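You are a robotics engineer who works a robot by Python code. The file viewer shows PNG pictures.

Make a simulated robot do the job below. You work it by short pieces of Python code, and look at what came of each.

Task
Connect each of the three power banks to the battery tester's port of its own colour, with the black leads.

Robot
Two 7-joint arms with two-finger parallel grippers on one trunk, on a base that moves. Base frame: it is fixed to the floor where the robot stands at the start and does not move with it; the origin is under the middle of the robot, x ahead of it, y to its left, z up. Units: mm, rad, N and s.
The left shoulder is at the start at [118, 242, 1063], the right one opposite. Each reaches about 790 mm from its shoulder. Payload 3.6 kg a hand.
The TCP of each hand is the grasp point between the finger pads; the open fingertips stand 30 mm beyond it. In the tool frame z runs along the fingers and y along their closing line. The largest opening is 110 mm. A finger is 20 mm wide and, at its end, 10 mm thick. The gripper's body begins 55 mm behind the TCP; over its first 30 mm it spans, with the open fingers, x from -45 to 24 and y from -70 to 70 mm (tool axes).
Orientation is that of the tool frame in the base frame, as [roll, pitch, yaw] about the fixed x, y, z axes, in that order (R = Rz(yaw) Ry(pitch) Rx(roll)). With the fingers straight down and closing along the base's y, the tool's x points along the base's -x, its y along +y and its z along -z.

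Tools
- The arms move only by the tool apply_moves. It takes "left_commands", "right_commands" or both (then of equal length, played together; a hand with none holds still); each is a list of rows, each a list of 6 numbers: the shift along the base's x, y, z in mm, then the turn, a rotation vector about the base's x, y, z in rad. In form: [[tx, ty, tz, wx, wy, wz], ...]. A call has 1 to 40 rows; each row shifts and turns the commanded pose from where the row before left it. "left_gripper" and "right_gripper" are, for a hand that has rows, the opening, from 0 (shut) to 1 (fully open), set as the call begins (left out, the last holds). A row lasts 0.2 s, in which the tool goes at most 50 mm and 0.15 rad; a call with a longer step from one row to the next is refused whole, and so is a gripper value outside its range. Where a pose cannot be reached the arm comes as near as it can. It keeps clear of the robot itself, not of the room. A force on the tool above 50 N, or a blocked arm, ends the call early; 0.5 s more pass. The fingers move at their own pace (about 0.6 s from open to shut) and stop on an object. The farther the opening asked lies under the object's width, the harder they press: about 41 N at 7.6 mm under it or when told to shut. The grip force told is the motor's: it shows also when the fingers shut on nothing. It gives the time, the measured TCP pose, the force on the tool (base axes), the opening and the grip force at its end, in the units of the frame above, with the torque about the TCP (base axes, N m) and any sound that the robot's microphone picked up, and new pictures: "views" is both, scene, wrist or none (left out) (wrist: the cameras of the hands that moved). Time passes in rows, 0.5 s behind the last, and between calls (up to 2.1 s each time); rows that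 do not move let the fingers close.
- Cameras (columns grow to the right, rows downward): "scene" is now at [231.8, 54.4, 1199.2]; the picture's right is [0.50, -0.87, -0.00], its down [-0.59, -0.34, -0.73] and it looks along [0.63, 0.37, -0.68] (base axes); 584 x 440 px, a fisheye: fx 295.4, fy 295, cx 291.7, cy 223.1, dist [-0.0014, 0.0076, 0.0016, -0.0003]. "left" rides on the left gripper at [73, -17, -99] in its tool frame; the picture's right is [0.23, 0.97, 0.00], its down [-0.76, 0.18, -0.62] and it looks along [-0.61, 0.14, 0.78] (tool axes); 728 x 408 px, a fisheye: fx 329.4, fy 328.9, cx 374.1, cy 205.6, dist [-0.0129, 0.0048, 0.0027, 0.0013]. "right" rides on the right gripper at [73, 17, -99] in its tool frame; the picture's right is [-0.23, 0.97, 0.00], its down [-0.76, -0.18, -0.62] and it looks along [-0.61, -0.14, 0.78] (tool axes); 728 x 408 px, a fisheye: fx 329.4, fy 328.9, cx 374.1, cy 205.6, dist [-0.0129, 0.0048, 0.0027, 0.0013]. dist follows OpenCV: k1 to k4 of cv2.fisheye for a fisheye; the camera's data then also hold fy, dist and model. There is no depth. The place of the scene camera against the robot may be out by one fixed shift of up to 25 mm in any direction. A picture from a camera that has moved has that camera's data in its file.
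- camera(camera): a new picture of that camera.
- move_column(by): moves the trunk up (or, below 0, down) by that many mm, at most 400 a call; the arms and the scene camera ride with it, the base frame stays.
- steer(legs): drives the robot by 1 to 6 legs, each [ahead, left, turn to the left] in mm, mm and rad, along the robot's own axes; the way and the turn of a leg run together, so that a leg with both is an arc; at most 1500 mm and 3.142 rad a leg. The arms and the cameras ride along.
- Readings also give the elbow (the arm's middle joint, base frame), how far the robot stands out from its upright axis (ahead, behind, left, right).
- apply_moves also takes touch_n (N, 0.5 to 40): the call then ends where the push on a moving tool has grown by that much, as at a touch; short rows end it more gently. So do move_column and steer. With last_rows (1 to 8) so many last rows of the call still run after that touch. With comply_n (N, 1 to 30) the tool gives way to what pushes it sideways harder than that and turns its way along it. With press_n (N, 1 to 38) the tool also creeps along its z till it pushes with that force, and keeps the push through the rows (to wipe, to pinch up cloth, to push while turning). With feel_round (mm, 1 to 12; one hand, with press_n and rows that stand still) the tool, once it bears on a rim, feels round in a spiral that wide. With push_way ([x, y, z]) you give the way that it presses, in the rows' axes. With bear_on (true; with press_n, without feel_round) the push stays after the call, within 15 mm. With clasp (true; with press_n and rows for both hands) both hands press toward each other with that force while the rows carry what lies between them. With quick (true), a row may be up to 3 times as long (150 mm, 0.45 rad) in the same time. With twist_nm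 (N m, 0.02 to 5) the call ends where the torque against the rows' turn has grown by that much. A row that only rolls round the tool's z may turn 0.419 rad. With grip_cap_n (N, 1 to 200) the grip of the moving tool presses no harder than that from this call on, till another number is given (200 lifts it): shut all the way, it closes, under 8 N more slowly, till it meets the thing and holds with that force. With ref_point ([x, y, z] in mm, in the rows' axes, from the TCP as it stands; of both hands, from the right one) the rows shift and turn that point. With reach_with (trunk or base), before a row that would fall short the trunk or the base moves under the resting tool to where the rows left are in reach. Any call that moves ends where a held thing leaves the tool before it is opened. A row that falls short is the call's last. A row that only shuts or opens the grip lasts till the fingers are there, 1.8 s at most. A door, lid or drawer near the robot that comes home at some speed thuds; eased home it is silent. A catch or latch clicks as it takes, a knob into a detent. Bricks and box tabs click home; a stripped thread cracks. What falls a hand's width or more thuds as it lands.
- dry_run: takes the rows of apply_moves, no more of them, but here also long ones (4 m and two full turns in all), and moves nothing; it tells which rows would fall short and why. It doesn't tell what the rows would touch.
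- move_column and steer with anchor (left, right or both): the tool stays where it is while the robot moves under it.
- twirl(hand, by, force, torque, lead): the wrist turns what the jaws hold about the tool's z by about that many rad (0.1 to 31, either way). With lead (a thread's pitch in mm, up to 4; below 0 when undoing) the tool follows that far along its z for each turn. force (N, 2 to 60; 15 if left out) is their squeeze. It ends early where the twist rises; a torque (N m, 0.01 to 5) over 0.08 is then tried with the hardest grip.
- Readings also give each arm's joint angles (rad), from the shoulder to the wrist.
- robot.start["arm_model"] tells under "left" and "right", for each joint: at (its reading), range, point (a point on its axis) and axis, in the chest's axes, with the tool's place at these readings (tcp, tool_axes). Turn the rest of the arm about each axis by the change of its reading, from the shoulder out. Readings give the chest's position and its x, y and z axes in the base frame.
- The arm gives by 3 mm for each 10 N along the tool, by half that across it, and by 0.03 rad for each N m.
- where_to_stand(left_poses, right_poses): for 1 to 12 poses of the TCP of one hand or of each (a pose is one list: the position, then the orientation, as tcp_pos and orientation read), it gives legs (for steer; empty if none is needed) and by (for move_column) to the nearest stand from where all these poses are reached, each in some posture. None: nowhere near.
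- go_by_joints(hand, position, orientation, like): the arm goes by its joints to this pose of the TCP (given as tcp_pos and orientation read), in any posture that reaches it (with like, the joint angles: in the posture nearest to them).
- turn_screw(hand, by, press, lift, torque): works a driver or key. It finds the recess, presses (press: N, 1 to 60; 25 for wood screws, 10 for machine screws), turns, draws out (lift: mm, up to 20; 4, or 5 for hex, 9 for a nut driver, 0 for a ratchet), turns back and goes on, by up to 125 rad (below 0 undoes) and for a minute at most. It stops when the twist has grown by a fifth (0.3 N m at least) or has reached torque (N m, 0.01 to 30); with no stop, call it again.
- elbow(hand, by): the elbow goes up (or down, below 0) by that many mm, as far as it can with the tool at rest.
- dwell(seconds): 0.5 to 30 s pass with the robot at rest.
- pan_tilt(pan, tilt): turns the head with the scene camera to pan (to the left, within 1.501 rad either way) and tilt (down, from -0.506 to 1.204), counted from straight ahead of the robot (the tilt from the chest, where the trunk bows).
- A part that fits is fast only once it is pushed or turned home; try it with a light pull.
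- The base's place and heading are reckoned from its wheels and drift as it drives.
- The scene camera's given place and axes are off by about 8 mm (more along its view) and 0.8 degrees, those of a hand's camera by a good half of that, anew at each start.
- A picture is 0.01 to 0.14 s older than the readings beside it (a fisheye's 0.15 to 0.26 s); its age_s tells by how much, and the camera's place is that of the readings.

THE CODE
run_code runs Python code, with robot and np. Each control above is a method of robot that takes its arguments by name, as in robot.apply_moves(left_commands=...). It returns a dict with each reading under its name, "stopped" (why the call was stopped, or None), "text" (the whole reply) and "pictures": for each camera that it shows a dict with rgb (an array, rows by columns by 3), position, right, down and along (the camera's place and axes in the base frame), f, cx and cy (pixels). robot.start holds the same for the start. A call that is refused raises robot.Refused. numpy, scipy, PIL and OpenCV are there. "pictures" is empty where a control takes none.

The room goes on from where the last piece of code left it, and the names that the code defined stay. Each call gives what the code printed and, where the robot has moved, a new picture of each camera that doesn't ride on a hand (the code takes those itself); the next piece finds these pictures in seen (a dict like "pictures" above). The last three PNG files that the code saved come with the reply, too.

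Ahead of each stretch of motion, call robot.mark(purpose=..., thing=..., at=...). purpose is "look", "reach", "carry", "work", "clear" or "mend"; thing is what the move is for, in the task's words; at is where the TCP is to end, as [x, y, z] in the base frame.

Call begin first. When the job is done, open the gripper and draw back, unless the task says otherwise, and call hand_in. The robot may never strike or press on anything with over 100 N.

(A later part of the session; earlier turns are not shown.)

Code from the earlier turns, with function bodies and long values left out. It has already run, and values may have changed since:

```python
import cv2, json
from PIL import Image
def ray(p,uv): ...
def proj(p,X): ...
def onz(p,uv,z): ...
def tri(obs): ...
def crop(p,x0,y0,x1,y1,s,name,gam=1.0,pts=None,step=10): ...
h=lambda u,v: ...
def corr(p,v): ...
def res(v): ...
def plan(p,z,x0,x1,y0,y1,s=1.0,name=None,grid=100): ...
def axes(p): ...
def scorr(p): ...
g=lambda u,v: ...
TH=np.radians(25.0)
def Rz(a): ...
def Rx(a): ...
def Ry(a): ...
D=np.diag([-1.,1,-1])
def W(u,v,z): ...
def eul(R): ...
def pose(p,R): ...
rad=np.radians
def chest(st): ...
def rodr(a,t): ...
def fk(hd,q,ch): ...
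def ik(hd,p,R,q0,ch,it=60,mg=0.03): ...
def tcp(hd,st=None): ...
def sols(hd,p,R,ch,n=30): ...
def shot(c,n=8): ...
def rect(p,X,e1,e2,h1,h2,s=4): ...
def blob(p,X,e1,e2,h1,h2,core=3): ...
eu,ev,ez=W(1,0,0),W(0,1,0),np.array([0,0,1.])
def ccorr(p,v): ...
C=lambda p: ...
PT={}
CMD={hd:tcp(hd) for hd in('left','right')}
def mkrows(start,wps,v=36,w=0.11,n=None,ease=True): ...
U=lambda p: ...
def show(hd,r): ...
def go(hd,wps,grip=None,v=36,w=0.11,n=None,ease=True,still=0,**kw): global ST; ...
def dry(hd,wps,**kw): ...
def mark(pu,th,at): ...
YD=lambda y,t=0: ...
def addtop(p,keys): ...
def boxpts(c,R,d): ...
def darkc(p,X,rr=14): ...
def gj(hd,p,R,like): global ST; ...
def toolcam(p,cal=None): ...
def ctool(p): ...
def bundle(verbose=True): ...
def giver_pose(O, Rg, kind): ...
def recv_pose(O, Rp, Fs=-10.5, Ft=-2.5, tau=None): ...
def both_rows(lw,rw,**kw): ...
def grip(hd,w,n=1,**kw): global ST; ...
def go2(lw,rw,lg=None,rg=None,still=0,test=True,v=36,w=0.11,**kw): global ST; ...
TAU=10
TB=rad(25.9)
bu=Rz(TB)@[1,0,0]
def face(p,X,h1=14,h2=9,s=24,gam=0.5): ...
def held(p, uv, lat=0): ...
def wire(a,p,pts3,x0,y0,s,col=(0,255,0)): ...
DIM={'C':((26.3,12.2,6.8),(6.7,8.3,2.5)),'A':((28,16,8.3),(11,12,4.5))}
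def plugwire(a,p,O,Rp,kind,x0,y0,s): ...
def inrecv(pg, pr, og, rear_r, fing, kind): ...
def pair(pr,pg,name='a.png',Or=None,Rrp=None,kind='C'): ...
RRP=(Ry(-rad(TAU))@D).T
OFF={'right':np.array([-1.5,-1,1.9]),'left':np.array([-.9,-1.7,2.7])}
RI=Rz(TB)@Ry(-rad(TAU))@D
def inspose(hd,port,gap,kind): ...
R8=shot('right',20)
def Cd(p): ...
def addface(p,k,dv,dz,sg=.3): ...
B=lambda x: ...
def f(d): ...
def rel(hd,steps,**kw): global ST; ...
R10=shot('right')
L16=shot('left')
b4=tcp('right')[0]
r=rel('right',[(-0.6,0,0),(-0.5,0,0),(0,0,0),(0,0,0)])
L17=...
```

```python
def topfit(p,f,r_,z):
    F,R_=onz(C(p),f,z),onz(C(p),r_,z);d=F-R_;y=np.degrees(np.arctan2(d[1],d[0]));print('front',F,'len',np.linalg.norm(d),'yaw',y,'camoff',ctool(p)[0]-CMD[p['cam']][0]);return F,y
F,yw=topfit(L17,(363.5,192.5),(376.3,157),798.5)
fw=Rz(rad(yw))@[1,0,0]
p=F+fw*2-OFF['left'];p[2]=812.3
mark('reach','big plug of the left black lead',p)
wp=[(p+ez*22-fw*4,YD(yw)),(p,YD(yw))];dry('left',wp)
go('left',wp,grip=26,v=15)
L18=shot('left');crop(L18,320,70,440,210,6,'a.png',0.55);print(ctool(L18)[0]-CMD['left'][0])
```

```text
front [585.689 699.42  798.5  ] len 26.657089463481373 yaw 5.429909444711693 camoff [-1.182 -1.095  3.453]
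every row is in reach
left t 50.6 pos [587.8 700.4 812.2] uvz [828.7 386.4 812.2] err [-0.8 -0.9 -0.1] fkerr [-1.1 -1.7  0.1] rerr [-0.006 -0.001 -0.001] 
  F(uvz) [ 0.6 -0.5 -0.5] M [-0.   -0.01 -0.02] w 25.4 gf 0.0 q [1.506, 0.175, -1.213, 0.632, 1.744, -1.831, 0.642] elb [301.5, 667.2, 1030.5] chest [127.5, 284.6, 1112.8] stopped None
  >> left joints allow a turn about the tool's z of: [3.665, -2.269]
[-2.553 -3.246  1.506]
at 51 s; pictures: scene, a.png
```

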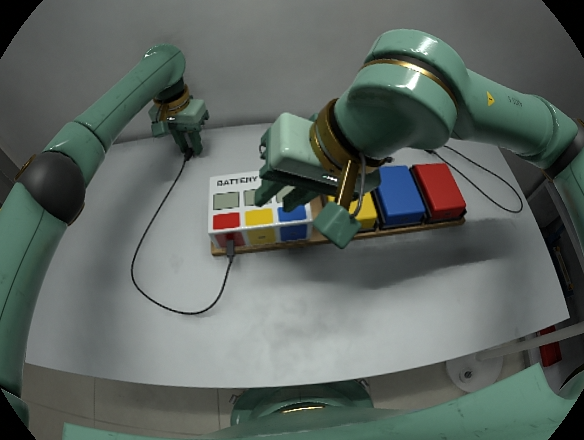

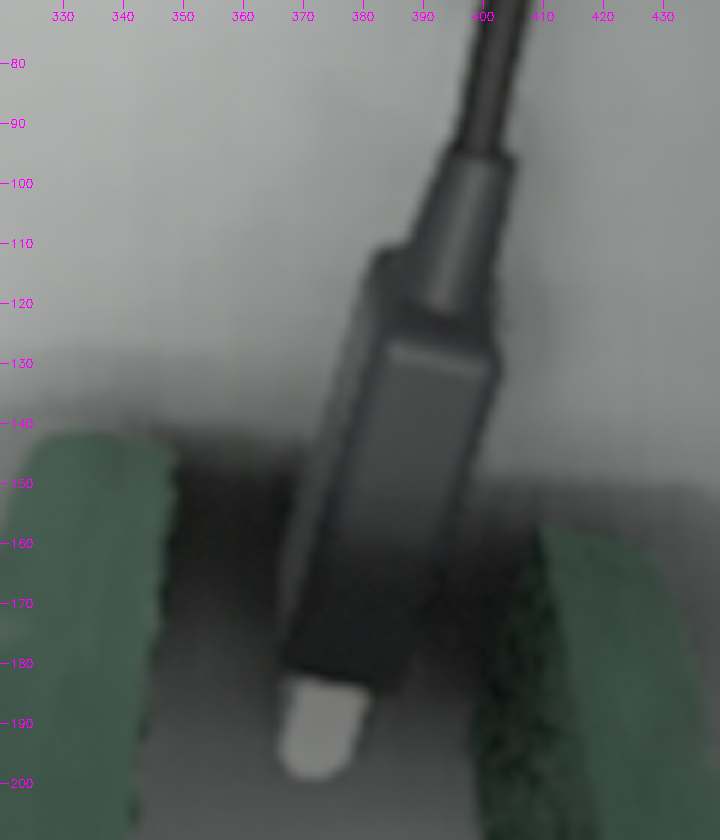

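```python
tc,Rt=ctool(L18)
Xs=[Rt.T@(onz(C(L18),uv,798.7)-tc) for uv in[(377,183.5),(393.5,127)]];print(Xs)
r=grip('left',0)
assert 6.5<r['left_width']<10
DIM['A']=((27,16,8.3),(11,12,4.5))
OG=np.array([Xs[0][0],0.5,Xs[0][2]+8])
Oh=W(600,325,935);Rg=Rz(TH)@Rx(rad(-45))@D;Rp=Rz(TH)@Rx(rad(45))
gp=(Oh-Rg@OG,Rg)
rp=recv_pose(Oh,Rp,Fs=-(10-OG[0])-2.8,Ft=-4.5)
HOFF=np.array([-1.5,1.5,1.0])
pre=(rp[0]+rp[1]@(HOFF-[0,0,24]),rp[1])
mark('carry','big plug of the left black lead',gp[0])
go2([(W(795,380,875),Rz(rad(9))@Rx(rad(-8))@D),gp],[pre],rg=32,v=28,still=1)
R12=shot('right');L19=shot('left')
WANT=rp[1].T@(Oh-rp[0]);print(WANT)
pair(R12,L19,Or=WANT+[0,0,24],Rrp=RRP,kind='A')
```

```text
[array([ 2.469,  0.589, 15.099]), array([28.431,  0.462, 15.063])]
left t 51.1 pos [588.2 700.6 812.4] uvz [829.2 386.4 812.4] err [-0.4 -0.7  0.1] fkerr [-0.4 -1.3  1.3] rerr [ 0.003 -0.001 -0.   ] 
  F(uvz) [-0.4 -0.1  0. ] M [ 0.01 -0.   -0.01] w 7.8 gf 41.1 q [1.51, 0.169, -1.216, 0.625, 1.738, -1.833, 0.642] elb [303.7, 666.2, 1033.8] chest [127.4, 284.7, 1112.8] stopped None
  >> left_mean force: [0.04, 0.15, 0.03]
  >> right_mean force: [-0.08, -0.16, -0.18]
  >> left joints allow a turn about the tool's z of: [3.665, -2.269]
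left t 54.8 pos [398.8 563.5 952.1] uvz [599.6 342.2 952.1] err [-3.1 -0.1  0.4] fkerr [-2.6 -1.6  1. ] rerr [-0.003 -0.006  0.005] 
  F(uvz) [ 0.5 -0.5 -0.1] M [ 0.02 -0.02  0.  ] w 7.8 gf 41.2 q [1.159, 0.956, -0.873, 2.107, 2.18, -1.431, 1.379] elb [89.8, 803.1, 1008.8] chest [127.3, 284.7, 1112.8] stopped None
  >> left joints allow a turn about the tool's z of: [5.236, -1.745]
  >> right joints allow a turn about the tool's z of: [5.236, -2.967]
right t 54.8 pos [395.8 508.3 968.6] uvz [573.5 293.4 968.6] err [ 1.3  0.6 -0.1] fkerr [ 1.   0.6 -0.7] rerr [ 0.    -0.002  0.001] 
  F(uvz) [ 0.6 -0.7 -0.6] M [0. 0. 0.] w 31.7 gf 0.0 q [1.414, 0.339, -1.227, 2.117, -2.457, 1.389, -1.77] elb [539.6, 130.1, 1004.4] chest [127.3, 284.7, 1112.8] stopped None
  >> left joints allow a turn about the tool's z of: [5.236, -1.745]
  >> right joints allow a turn about the tool's z of: [5.236, -2.967]
[-20.956  -0.     27.362]
at 55 s; pictures: scene, a.png
```

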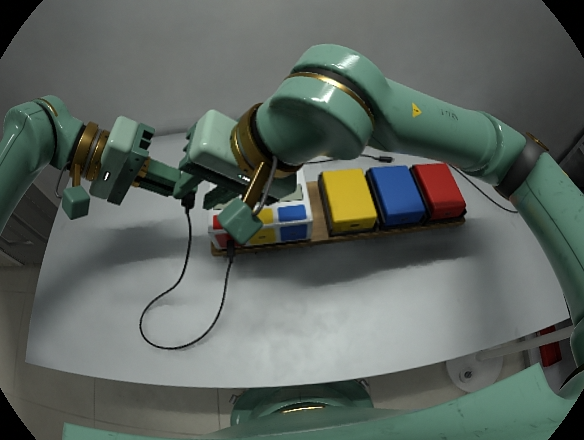

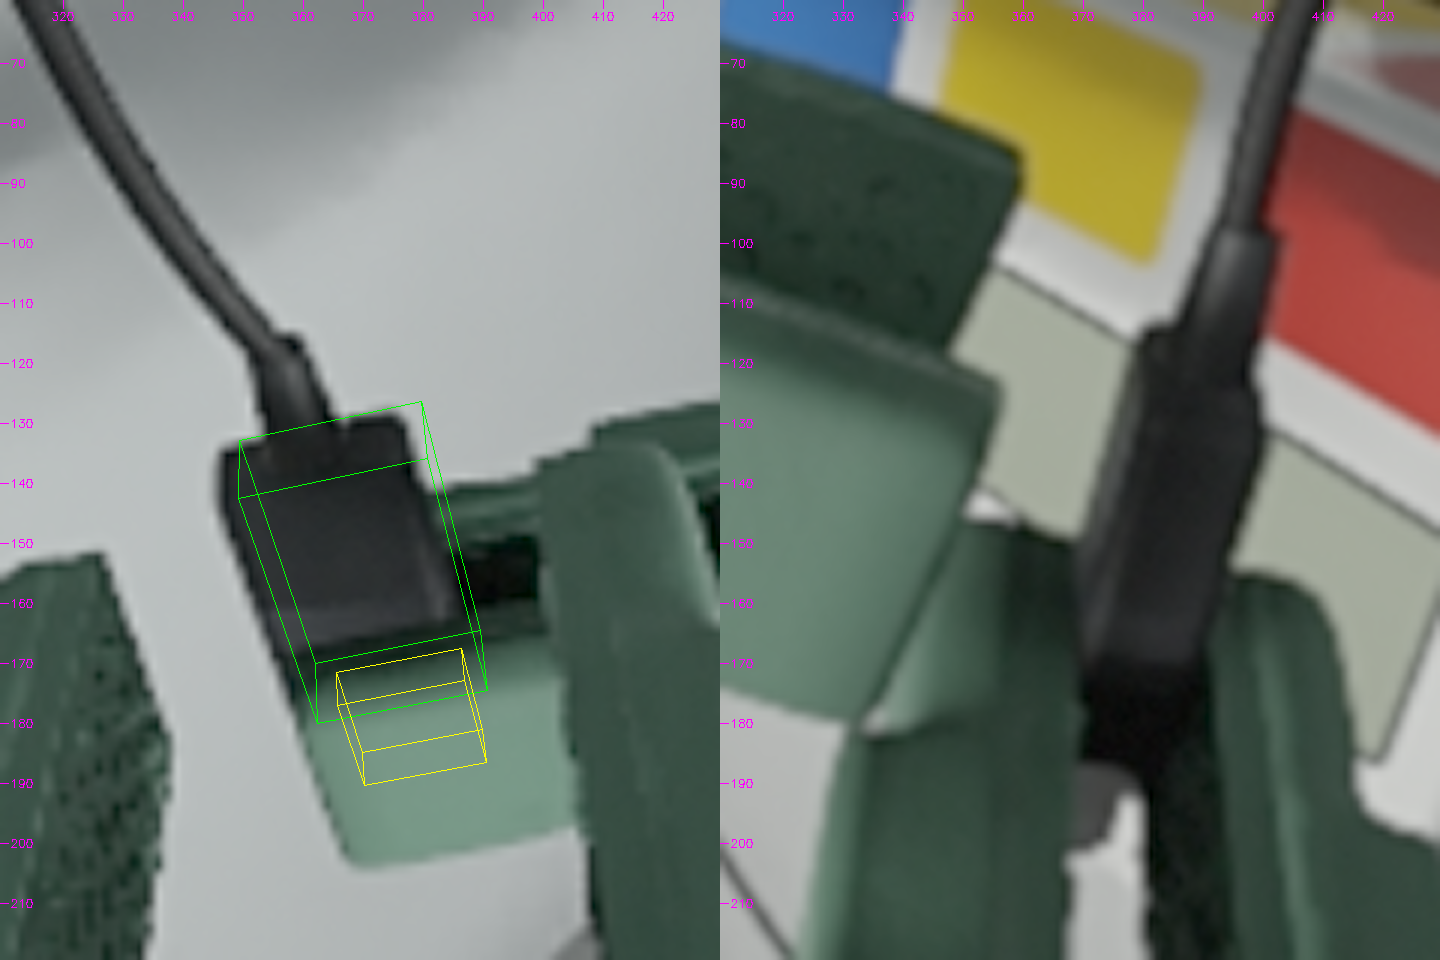

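```python
OG=np.array([1.3,0.5,23])
Or=inrecv(L19,R12,OG,(361.8,131.2),[(np.array([9.8,-16.7,29.8]),(361.5,85))],'A');print(Or,Or-WANT)
dd=Or-WANT+[1.6,-0.3,-1.0];print(dd)
assert np.abs(dd-[0,0,24]).max()<4
p=CMD['right'][0]+CMD['right'][1]@dd
mark('reach','big plug of the left black lead',p)
go('right',[(p,CMD['right'][1])],v=7,touch_n=4)
R13=shot('right');L20=shot('left');pair(R13,L20,Or=WANT,Rrp=RRP,kind='A')
```

```text
delta [-2.325 -3.628  2.36 ] [-0.22  -0.465  0.301 -0.288 -0.232 -0.363  0.236]
[-20.189  -1.078  49.198] [ 0.767 -1.078 21.835]
[ 2.367 -1.378 20.835]
right t 56.3 pos [390.5 522.4 952.4] uvz [574.7 308.4 952.4] err [ 0.7  1.7 -0.6] fkerr [ 0.8 -0.  -0.4] rerr [ 0.001 -0.001 -0.003] 
  F(uvz) [ 1.   0.4 -0.8] M [-0.02  0.07  0.04] w 31.7 gf 0.0 q [1.391, 0.304, -1.26, 2.079, -2.494, 1.361, -1.763] elb [533.9, 140.0, 996.6] chest [127.3, 284.7, 1112.8] stopped None
  >> right joints allow a turn about the tool's z of: [5.236, -2.967]
at 56 s; pictures: scene, a.png
```

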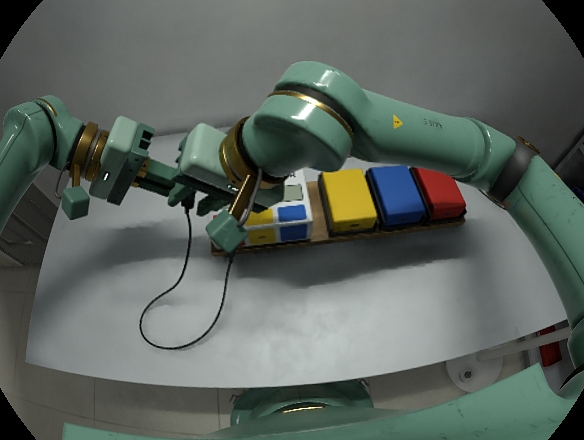

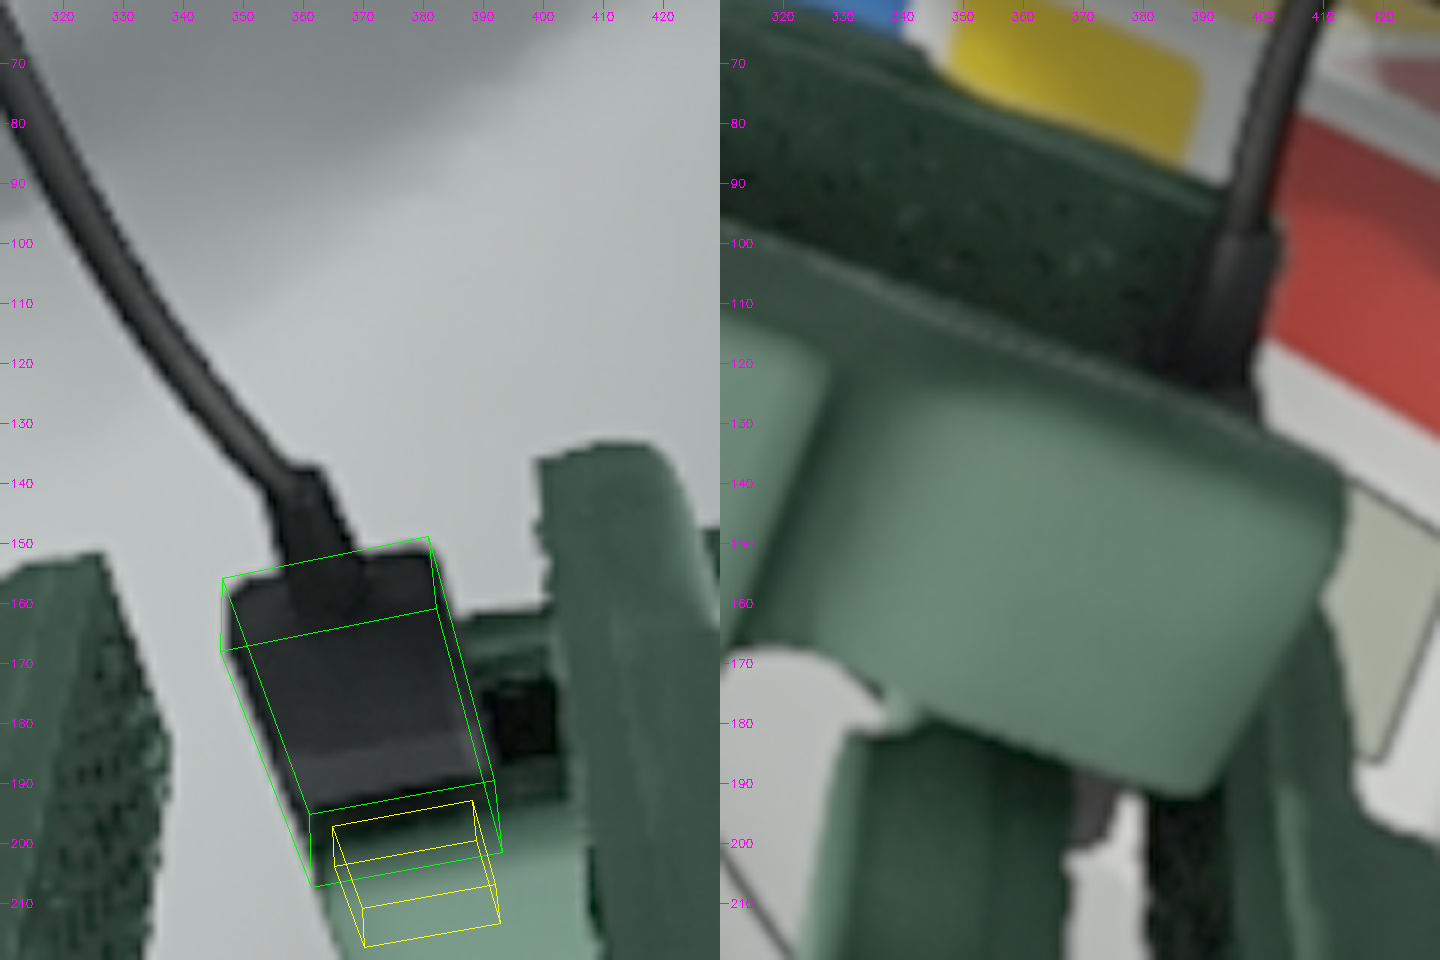

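```python
mark('carry','big plug of the left black lead',CMD['right'][0])
r=grip('right',0);assert 13<r['right_width']<18
r=grip('left',22)
R14=shot('right');L21=shot('left');pair(R14,L21,'c.png',Or=WANT,Rrp=RRP,kind='A')
OFF['right']=np.array([0.,0.3,0.5]);print(ctool(R14)[0]-CMD['right'][0],ctool(R12)[0]-pre[0])
OR=np.array([-21.3,0,27.5])
pi=inspose('right',PT['br'],7,'A');print(U(pi))
pl,Rl=CMD['left'];pr_,Rr=CMD['right']
lw=[(pl-Rl[:,2]*60+eu*15,Rl)]
rw=[(pr_-eu*26,Rr),(W(530,210,925),Rz(TH)@Rx(rad(25))@Ry(-rad(TAU))@D),(W(522,-30,868),RI),(pi-bu*8+ez*2,RI),(pi,RI)]
mark('carry','big plug of the left black lead to the red power bank',pi)
go2(lw,rw,v=24,w=.1,still=1)
R15=shot('right',16);S6=shot('scene')
def insview(p,port,kind,name='a.png',x0=340,y0=180):
    t_,R_=ctool(p);Oc=t_+R_@OR;print('camoff',t_-CMD[p['cam']][0],'port-O',B(port-Oc))
    a=crop(p,x0,y0,x0+60,y0+60,12,None,0.55);a2=a.copy();plugwire(a2,C(p),Oc,R_@RRP,kind,x0,y0,12)
    wire(a2,C(p),boxpts(port,Rz(TB),(0,9,3.2) if kind=='C' else (0,12.7,5.2)),x0,y0,12,(0,255,255));Image.fromarray(np.hstack([a,a2])).save(name)
insview(R15,PT['br'],'A');crop(S6,120,120,520,400,3.5,'b.png',0.8,step=50)
```

```text
right t 56.9 pos [390.1 522.7 952.5] uvz [574.5 308.9 952.5] err [ 0.3  2.  -0.5] fkerr [ 0.7  0.4 -0.6] rerr [ 0.     0.    -0.003] 
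  F(uvz) [-0.4  0.6  0.4] M [-0.01  0.04  0.  ] w 15.5 gf 41.1 q [1.391, 0.302, -1.26, 2.077, -2.494, 1.363, -1.761] elb [537.3, 138.2, 994.8] chest [127.3, 284.8, 1112.8] stopped None
  >> left_mean force: [-0.26, -0.17, 0.2]
  >> right_mean force: [0.68, 0.19, -0.07]
  >> right joints allow a turn about the tool's z of: [5.236, -2.967]
left t 57.5 pos [399.7 563.6 951.4] uvz [600.4 341.9 951.4] err [-2.2 -0.  -0.3] fkerr [-1.8 -0.7  1.3] rerr [-0.002 -0.005  0.004] 
  F(uvz) [ 0.5 -0.4  0.4] M [-0.02 -0.02 -0.03] w 21.8 gf 0.1 q [1.161, 0.955, -0.873, 2.103, 2.182, -1.433, 1.379] elb [87.8, 802.9, 1007.5] chest [127.3, 284.8, 1112.8] stopped None
  >> left_mean force: [-0.25, -0.14, -0.01]
  >> right_mean force: [0.25, 0.49, -0.02]
  >> left joints allow a turn about the tool's z of: [5.236, -1.745]
[-0.395 -0.035  0.304] [ 0.02   0.702 -1.436]
[537.67  -92.274 849.216]
right hand would fall short: row 15 (row 15: joint 4 at its end (1 is at the shoulder); short by 12.0 mm and 0.017 rad; another posture of the arm reaches the last pose; with reach_with the robot looks for a place from which the rows are in reach)
Traceback (most recent call last):
  File "code46", line 13, in <module>
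    go2(lw,rw,v=24,w=.1,still=1)
    ~~~^^^^^^^^^^^^^^^^^^^^^^^^^
  File "code22", line 7, in go2
    if 'every row' not in t:print(t);raise RuntimeError('short')
                                     ^^^^^^^^^^^^^^^^^^^^^^^^^^^
RuntimeError: short
at 58 s; pictures: scene, c.png
```

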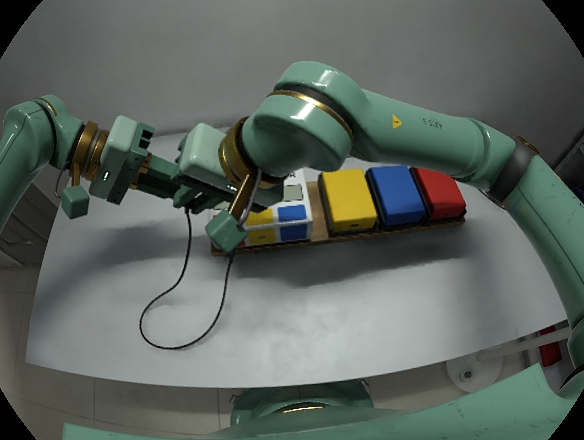

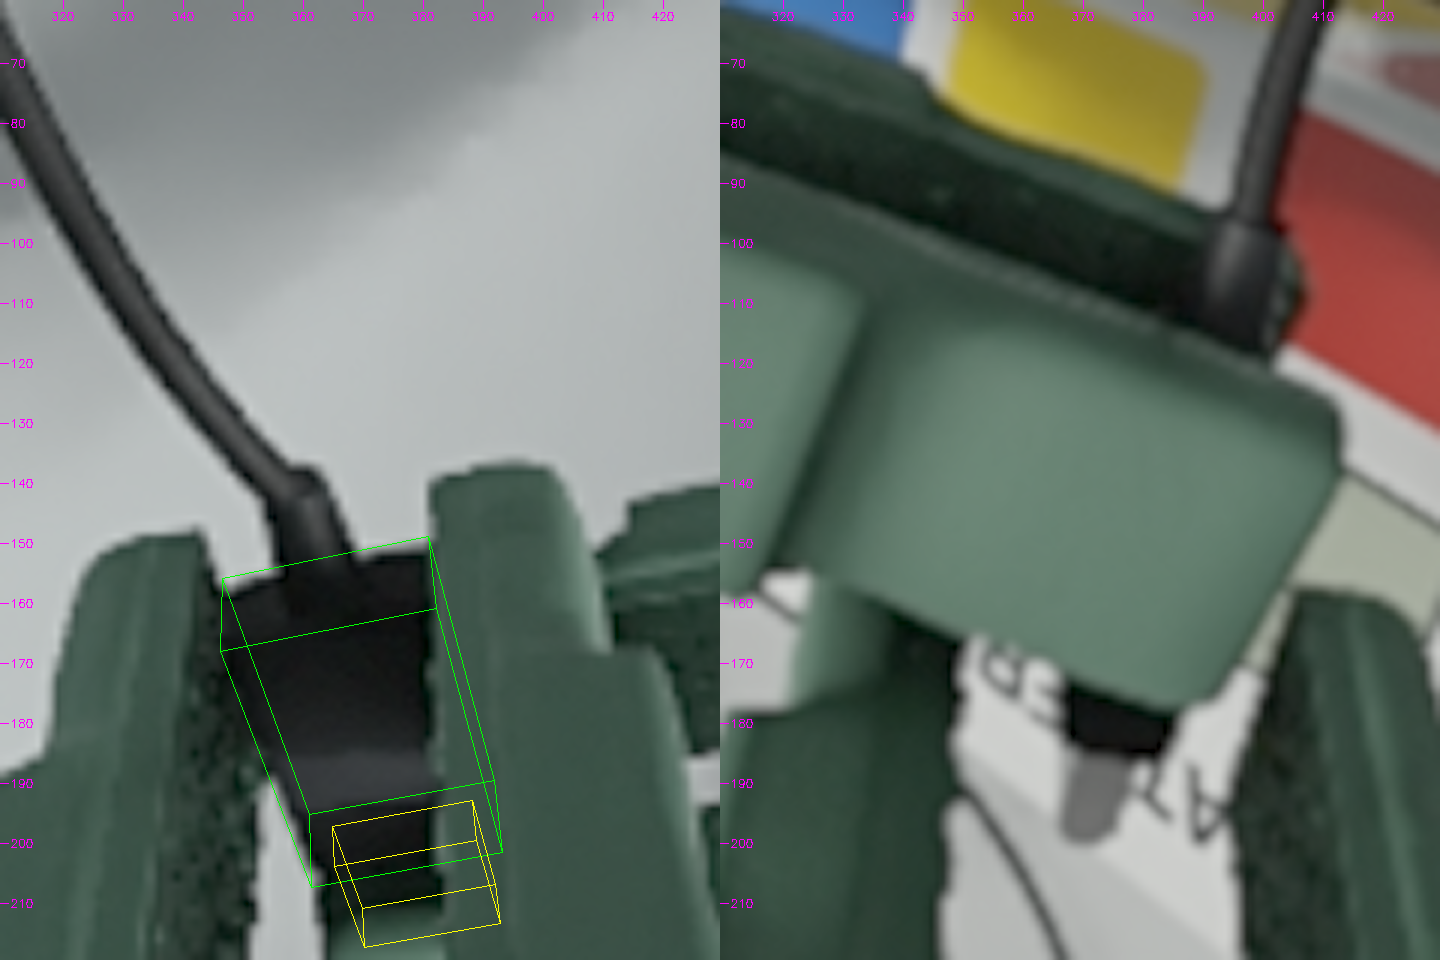

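```python
rw=[(pr_-eu*24,Rr),(W(545,220,925),Rz(TH)@Rx(rad(18))@Ry(-rad(TAU))@D),(W(542,60,895),Rz(TB)@Ry(-rad(7))@D),(W(538,-78,872),RI),(pi,RI)]
go2(lw,rw,v=24,w=.1,still=1)
R15=shot('right',16);S6=shot('scene')
def insview(p,port,kind,name='a.png',x0=340,y0=180):
    t_,R_=ctool(p);Oc=t_+R_@OR;print('camoff',t_-CMD[p['cam']][0],'port-O',B(port-Oc))
    a=crop(p,x0,y0,x0+60,y0+60,12,None,0.55);a2=a.copy();plugwire(a2,C(p),Oc,R_@RRP,kind,x0,y0,12)
    wire(a2,C(p),boxpts(port,Rz(TB),(0,9,3.2) if kind=='C' else (0,12.7,5.2)),x0,y0,12,(0,255,255));Image.fromarray(np.hstack([a,a2])).save(name)
insview(R15,PT['br'],'A');crop(S6,120,120,520,400,3.5,'b.png',0.8,step=50)
```

```text
left t 62.4 pos [397.6 607.7 993.8] uvz [617.2 382.7 993.8] err [ 0.  -0.7 -0.3] fkerr [ 0.2 -1.7  1.1] rerr [-0.003 -0.006  0.006] 
  F(uvz) [ 0.5 -0.4  0.7] M [-0.05 -0.01 -0.02] w 21.8 gf 0.0 q [1.26, 1.023, -0.834, 2.012, 2.389, -1.553, 1.337] elb [73.6, 813.2, 1034.1] chest [127.4, 284.6, 1112.6] stopped None
  >> left joints allow a turn about the tool's z of: [5.236, -1.92]
  >> right joints allow a turn about the tool's z of: [5.585, -0.524]
right t 62.4 pos [527.7 142.4 847.9] uvz [538.4 -94.  847.9] err [ 1.4 -1.2 -1.3] fkerr [ 1.  -0.2 -0.5] rerr [-0.001  0.004 -0.002] 
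  F(uvz) [-0.   0.4 -0.5] M [ 0.01  0.03 -0.02] w 15.5 gf 41.0 q [1.691, 1.349, -1.766, 2.428, -2.433, 1.571, -2.475] elb [464.0, -153.0, 1093.8] chest [127.4, 284.6, 1112.6] stopped None
  >> left joints allow a turn about the tool's z of: [5.236, -1.92]
  >> right joints allow a turn about the tool's z of: [5.585, -0.524]
camoff [1.082 1.062 0.926] port-O [16.775 -0.206 -0.336]
at 62 s; pictures: scene, a.png, b.png
```

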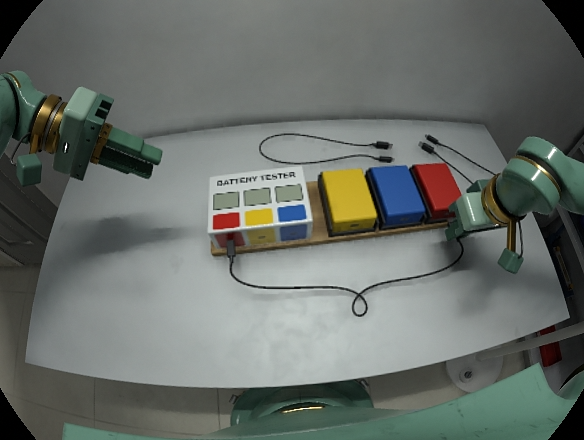

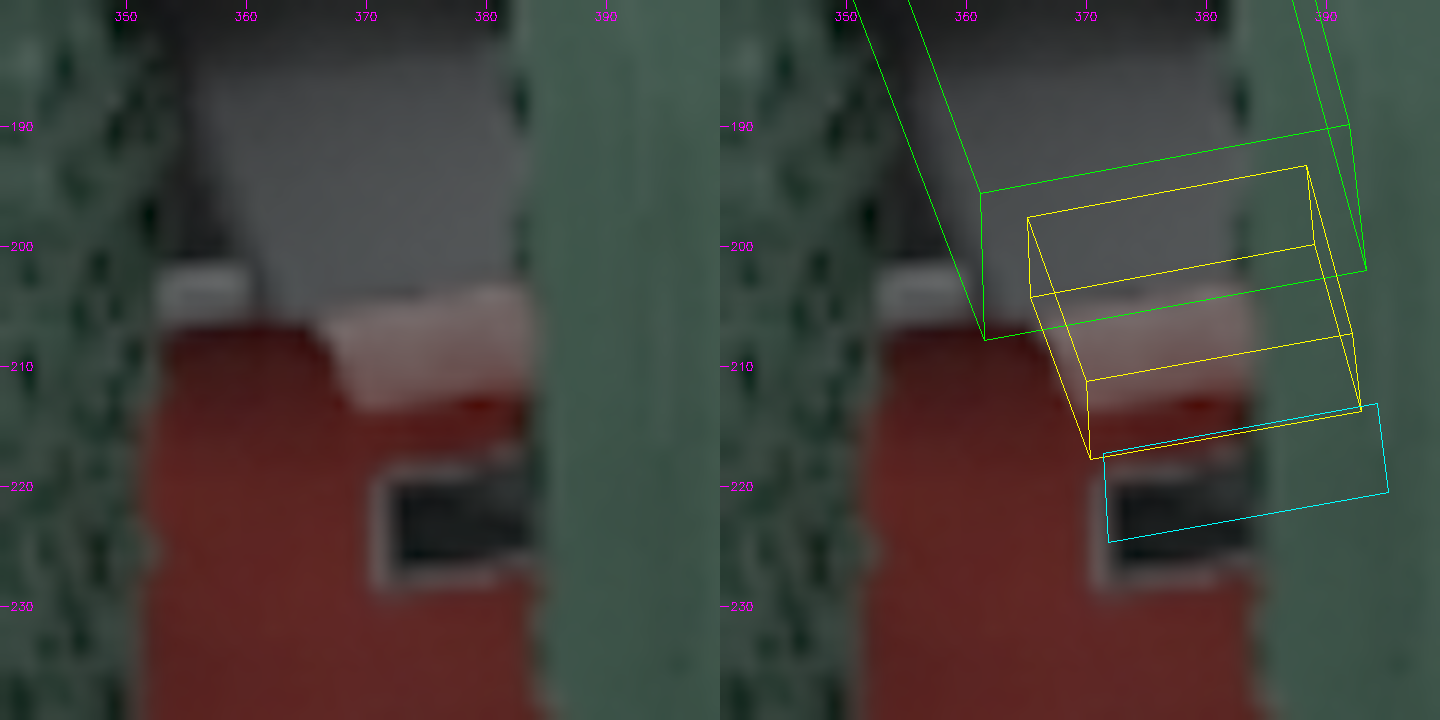

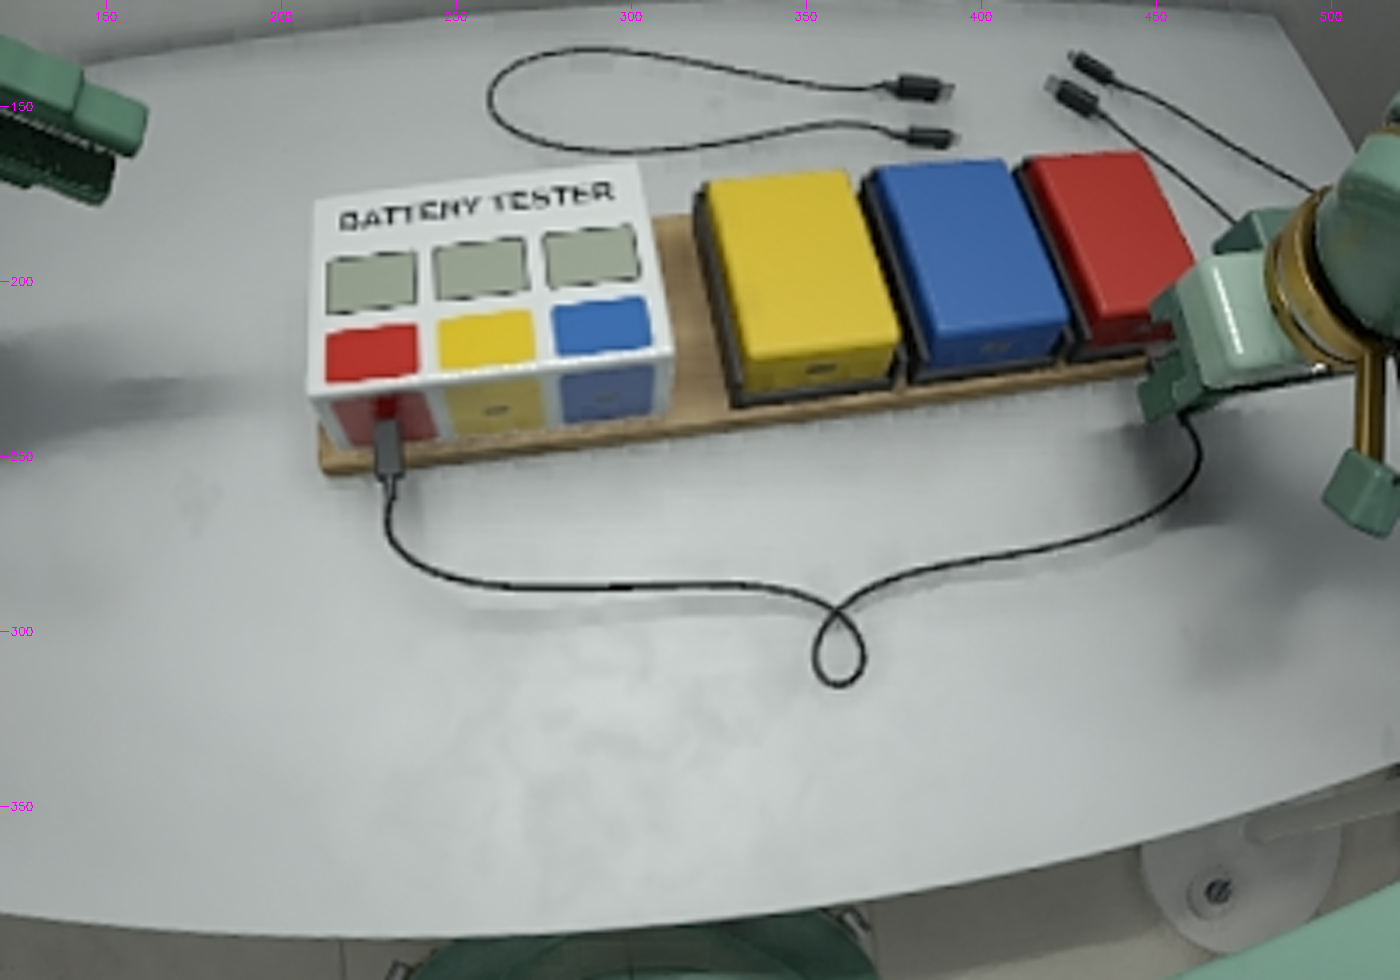

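```python
DIM['A']=((26.3,15.7,8),(9.3,12,4.5))
def onu(p,uv,u):
    o_,d=ray(C(p),uv);return o_+d*(u-o_@bu)/(d@bu)
def remain(p,port,kind,hole_uv,nose_uv,side,gap=None):
    t_,R_=ctool(p);un=(t_+R_@OR)@bu+DIM[kind][1][0];uf=port@bu if gap is None else un+gap
    d=B(onu(p,hole_uv,uf)-onu(p,nose_uv,un))-[0,side*0.35,0.35];print('remain',d);return d
d=remain(R15,PT['br'],'A',(372.3,227),(369,214.3),-1)
mark('work','big plug into the red power bank',CMD['right'][0]+Rz(TB)@(d+[9.3,0,0]))
r=rel('right',[(1.5,d[1]*.6,d[2]*.6),(2,d[1]*.4,d[2]*.4),(d[0]-5.5,0,0),(0,0,0),(0,0,0)])
R16=shot('right',12);insview(R16,PT['br'],'A')
```

```text
remain [7.475 0.274 2.402]
right t 63.4 pos [533.4 146.2 850. ] uvz [545.2 -92.9 850. ] err [ 2.3 -0.  -1.6] fkerr [ 1.7 -0.2 -0.5] rerr [-0.001  0.003 -0.   ] 
  F(uvz) [0.5 1.2 0. ] M [-0.02 -0.01  0.02] w 15.5 gf 40.5 q [1.698, 1.337, -1.758, 2.409, -2.419, 1.576, -2.487] elb [464.8, -148.1, 1093.9] chest [127.4, 284.6, 1112.6] stopped None
  >> left_mean force: [-0.13, -0.11, 0.03]
  >> right_mean force: [-0.12, -0.32, 0.15]
  >> right joints allow a turn about the tool's z of: [5.585, -0.524]
  moved [6.787 0.929 2.1  ]
camoff [ 0.608  0.338 -0.613] port-O [12.031 -0.063 -1.213]
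at 63 s; pictures: scene, a.png
```

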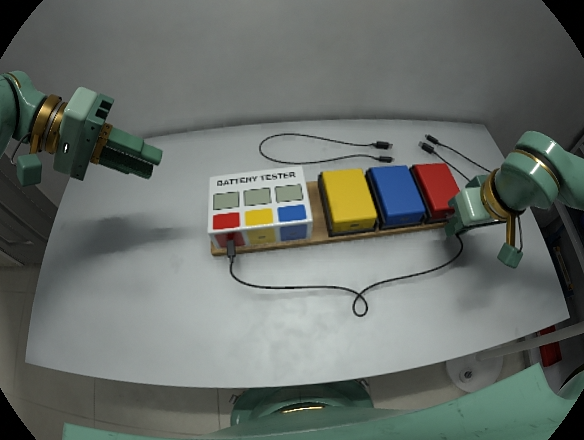

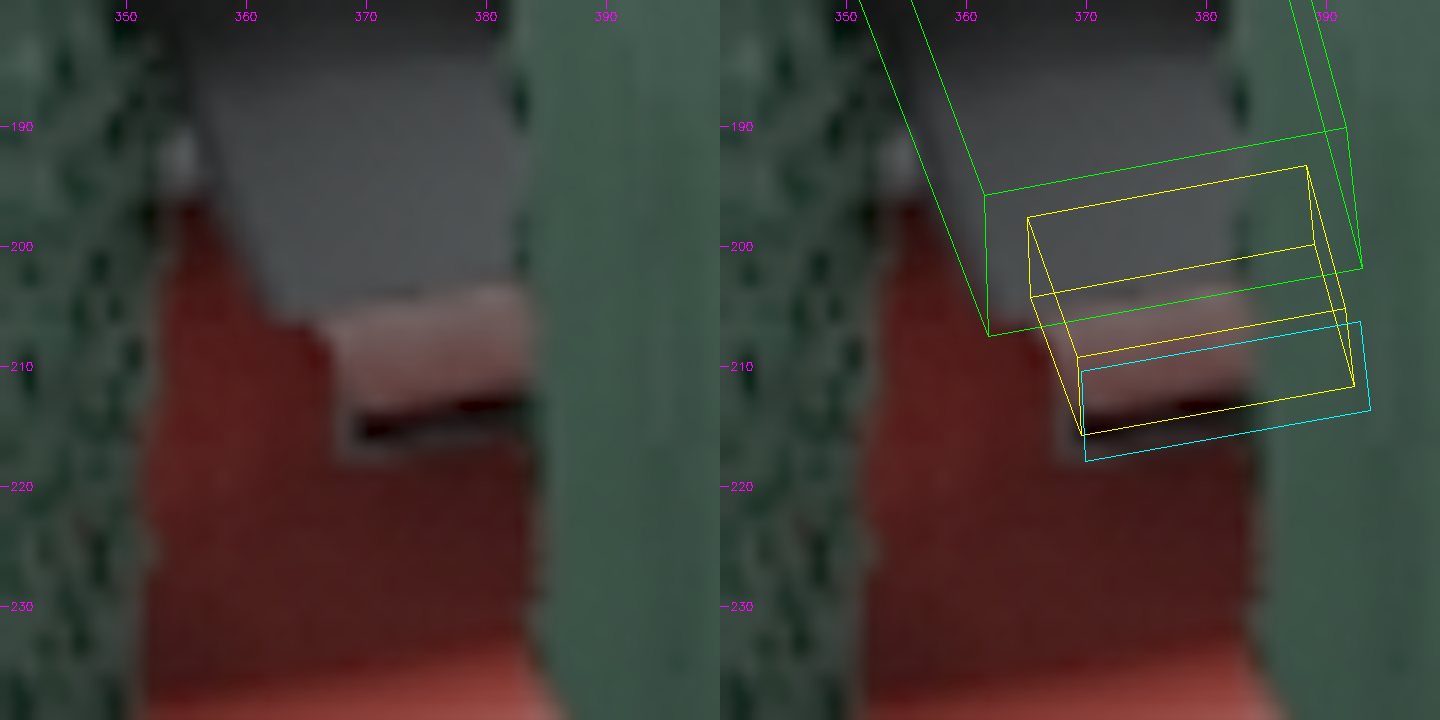

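```python
d=remain(R16,PT['br'],'A',(369.3,216.3),(369,214.3),-1,gap=1.6)
r=rel('right',[(0.8,d[1],d[2]),(1.3,0,0),(1.3,0,0),(1.2,0,0),(0,0,0),(0,0,0)])
R17=shot('right',12);insview(R17,PT['br'],'A')
```

```text
remain [ 1.6    0.135 -0.331]
right t 64.9 pos [536.4 149.  850.1] uvz [549.1 -91.7 850.1] err [ 1.2  0.6 -1.2] fkerr [ 1.  -0.2 -1. ] rerr [ 0.001 -0.    -0.002] 
  F(uvz) [-1.5  0.6 -0.6] M [ 0.01  0.05 -0.03] w 15.5 gf 40.8 q [1.696, 1.326, -1.756, 2.396, -2.419, 1.574, -2.485] elb [468.0, -145.7, 1094.6] chest [127.4, 284.6, 1112.6] stopped None
  >> left_mean force: [0.29, 0.04, 0.14]
  >> right_mean force: [-0.62, -0.08, -0.2]
  >> right joints allow a turn about the tool's z of: [5.585, -0.524]
  moved [3.922 1.208 0.1  ]
camoff [ 0.582 -0.118 -0.28 ] port-O [ 7.578  0.302 -1.298]
at 65 s; pictures: scene, a.png
```

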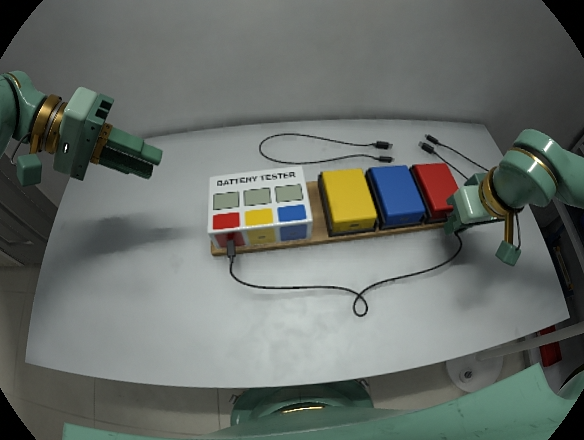

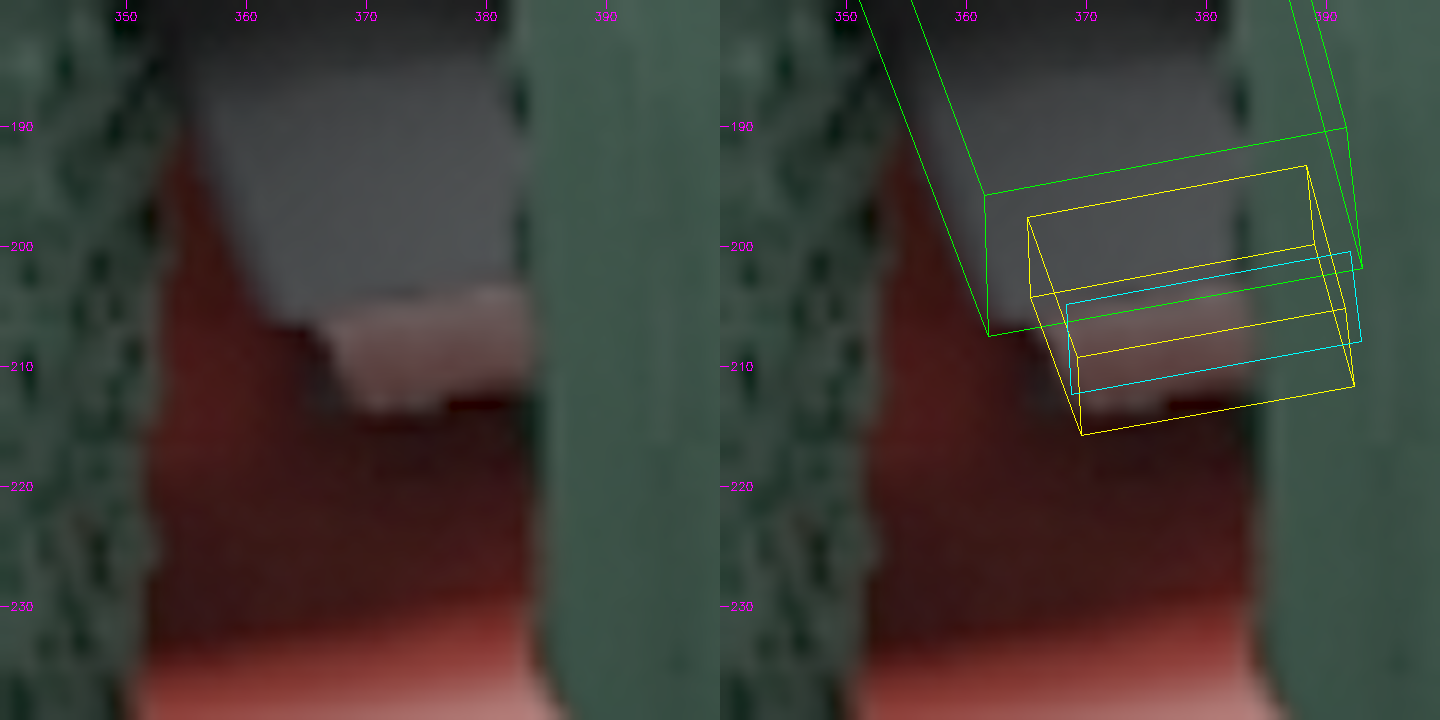

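```python
def shift(pa,pb,x0,y0,x1,y1):
    a=pa['rgb'].mean(2).astype(np.float32);b=pb['rgb'].mean(2).astype(np.float32)
    T=a[y0:y1,x0:x1];m=cv2.matchTemplate(b[y0-14:y1+14,x0-14:x1+14],T,cv2.TM_CCOEFF_NORMED);_,_,_,l=cv2.minMaxLoc(m)
    M=np.array([[1,0,x0-14+l[0]],[0,1,y0-14+l[1]]],np.float32)
    try:_,M=cv2.findTransformECC(T,b,M,cv2.MOTION_TRANSLATION)
    except cv2.error:pass
    return np.array([M[0,2]-x0,M[1,2]-y0])
Image.fromarray(np.vstack([crop(R16,240,130,600,290,4,None,0.6,step=20),crop(R17,240,130,600,290,4,None,0.6,step=20)])).save('a.png')
Image.fromarray(np.hstack([crop(R16['rgb'].mean(2)[...,None].repeat(3,2)*3,355,198,390,226,20,None,0.7),crop(R17['rgb'].mean(2)[...,None].repeat(3,2)*3,355,198,390,226,20,None,0.7)])).save('b.png')
```

```text
at 65 s; pictures: a.png, b.png
```

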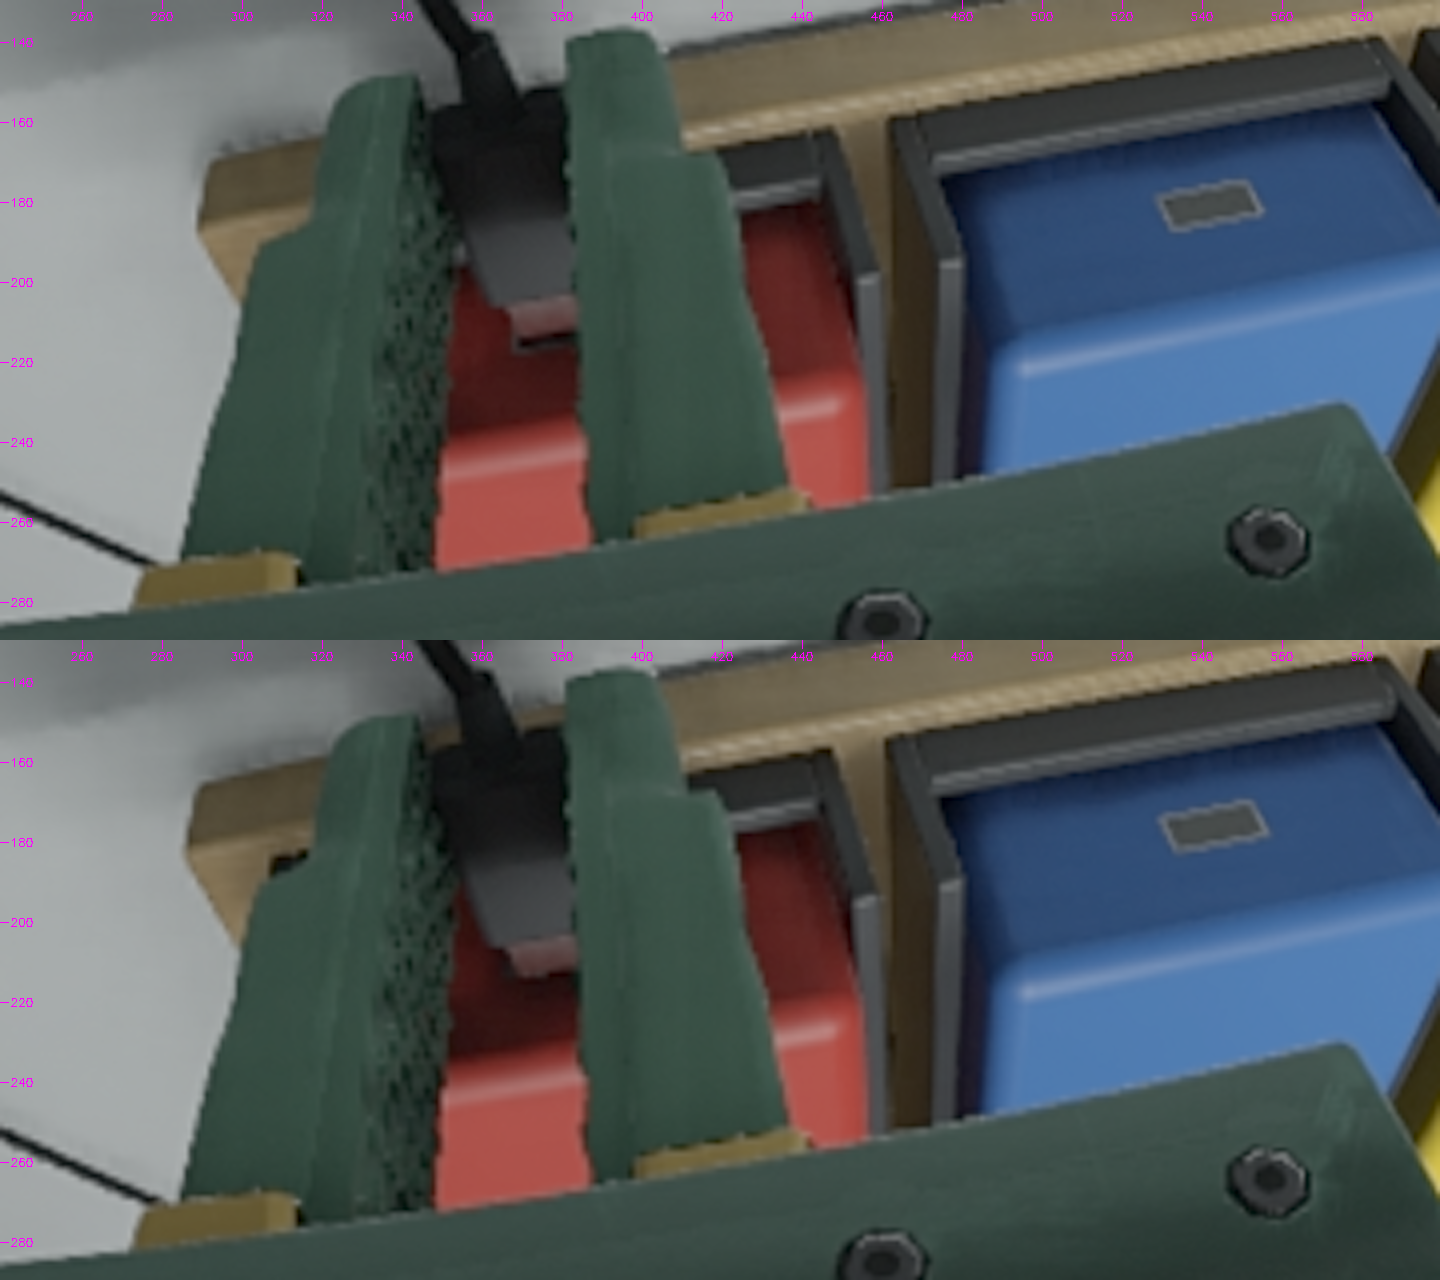

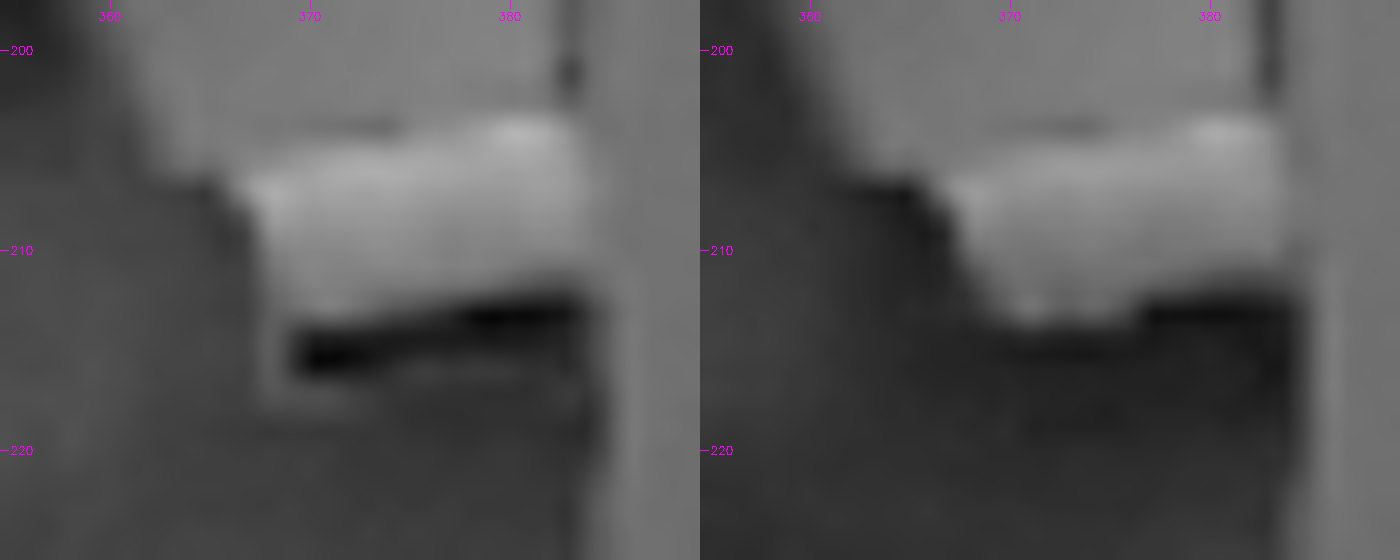

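```python
print(shift(R16,R17,522,168,562,192),shift(R15,R16,522,178,562,202))
r=rel('right',[(-0.6,-0.2,-0.9),(0,-0.2,-1.2),(0,0,0),(0,0,0)])
R18=shot('right',12);insview(R18,PT['br'],'A');print(shift(R17,R18,522,164,562,188))
```

```text
[ 1.109 -4.724] [ -0.157 -11.037]
right t 65.7 pos [535.8 148.8 848. ] uvz [548.5 -91.6 848. ] err [ 1.   1.1 -1.2] fkerr [ 1.1  0.2 -0.4] rerr [ 0.001 -0.001 -0.002] 
  F(uvz) [-0.3 -0.4  0.1] M [0.01 0.02 0.01] w 15.5 gf 40.8 q [1.691, 1.328, -1.758, 2.398, -2.426, 1.567, -2.48] elb [470.8, -147.7, 1092.5] chest [127.4, 284.6, 1112.6] stopped None
  >> left_mean force: [0.15, 0.03, -0.12]
  >> right_mean force: [-0.23, 0.22, 0.03]
  >> right joints allow a turn about the tool's z of: [5.585, -0.524]
  moved [-0.627  0.082 -2.1  ]
camoff [0.382 1.725 0.305] port-O [ 7.469 -1.159  0.124]
[0.584 2.722]
at 66 s; pictures: scene, a.png
```

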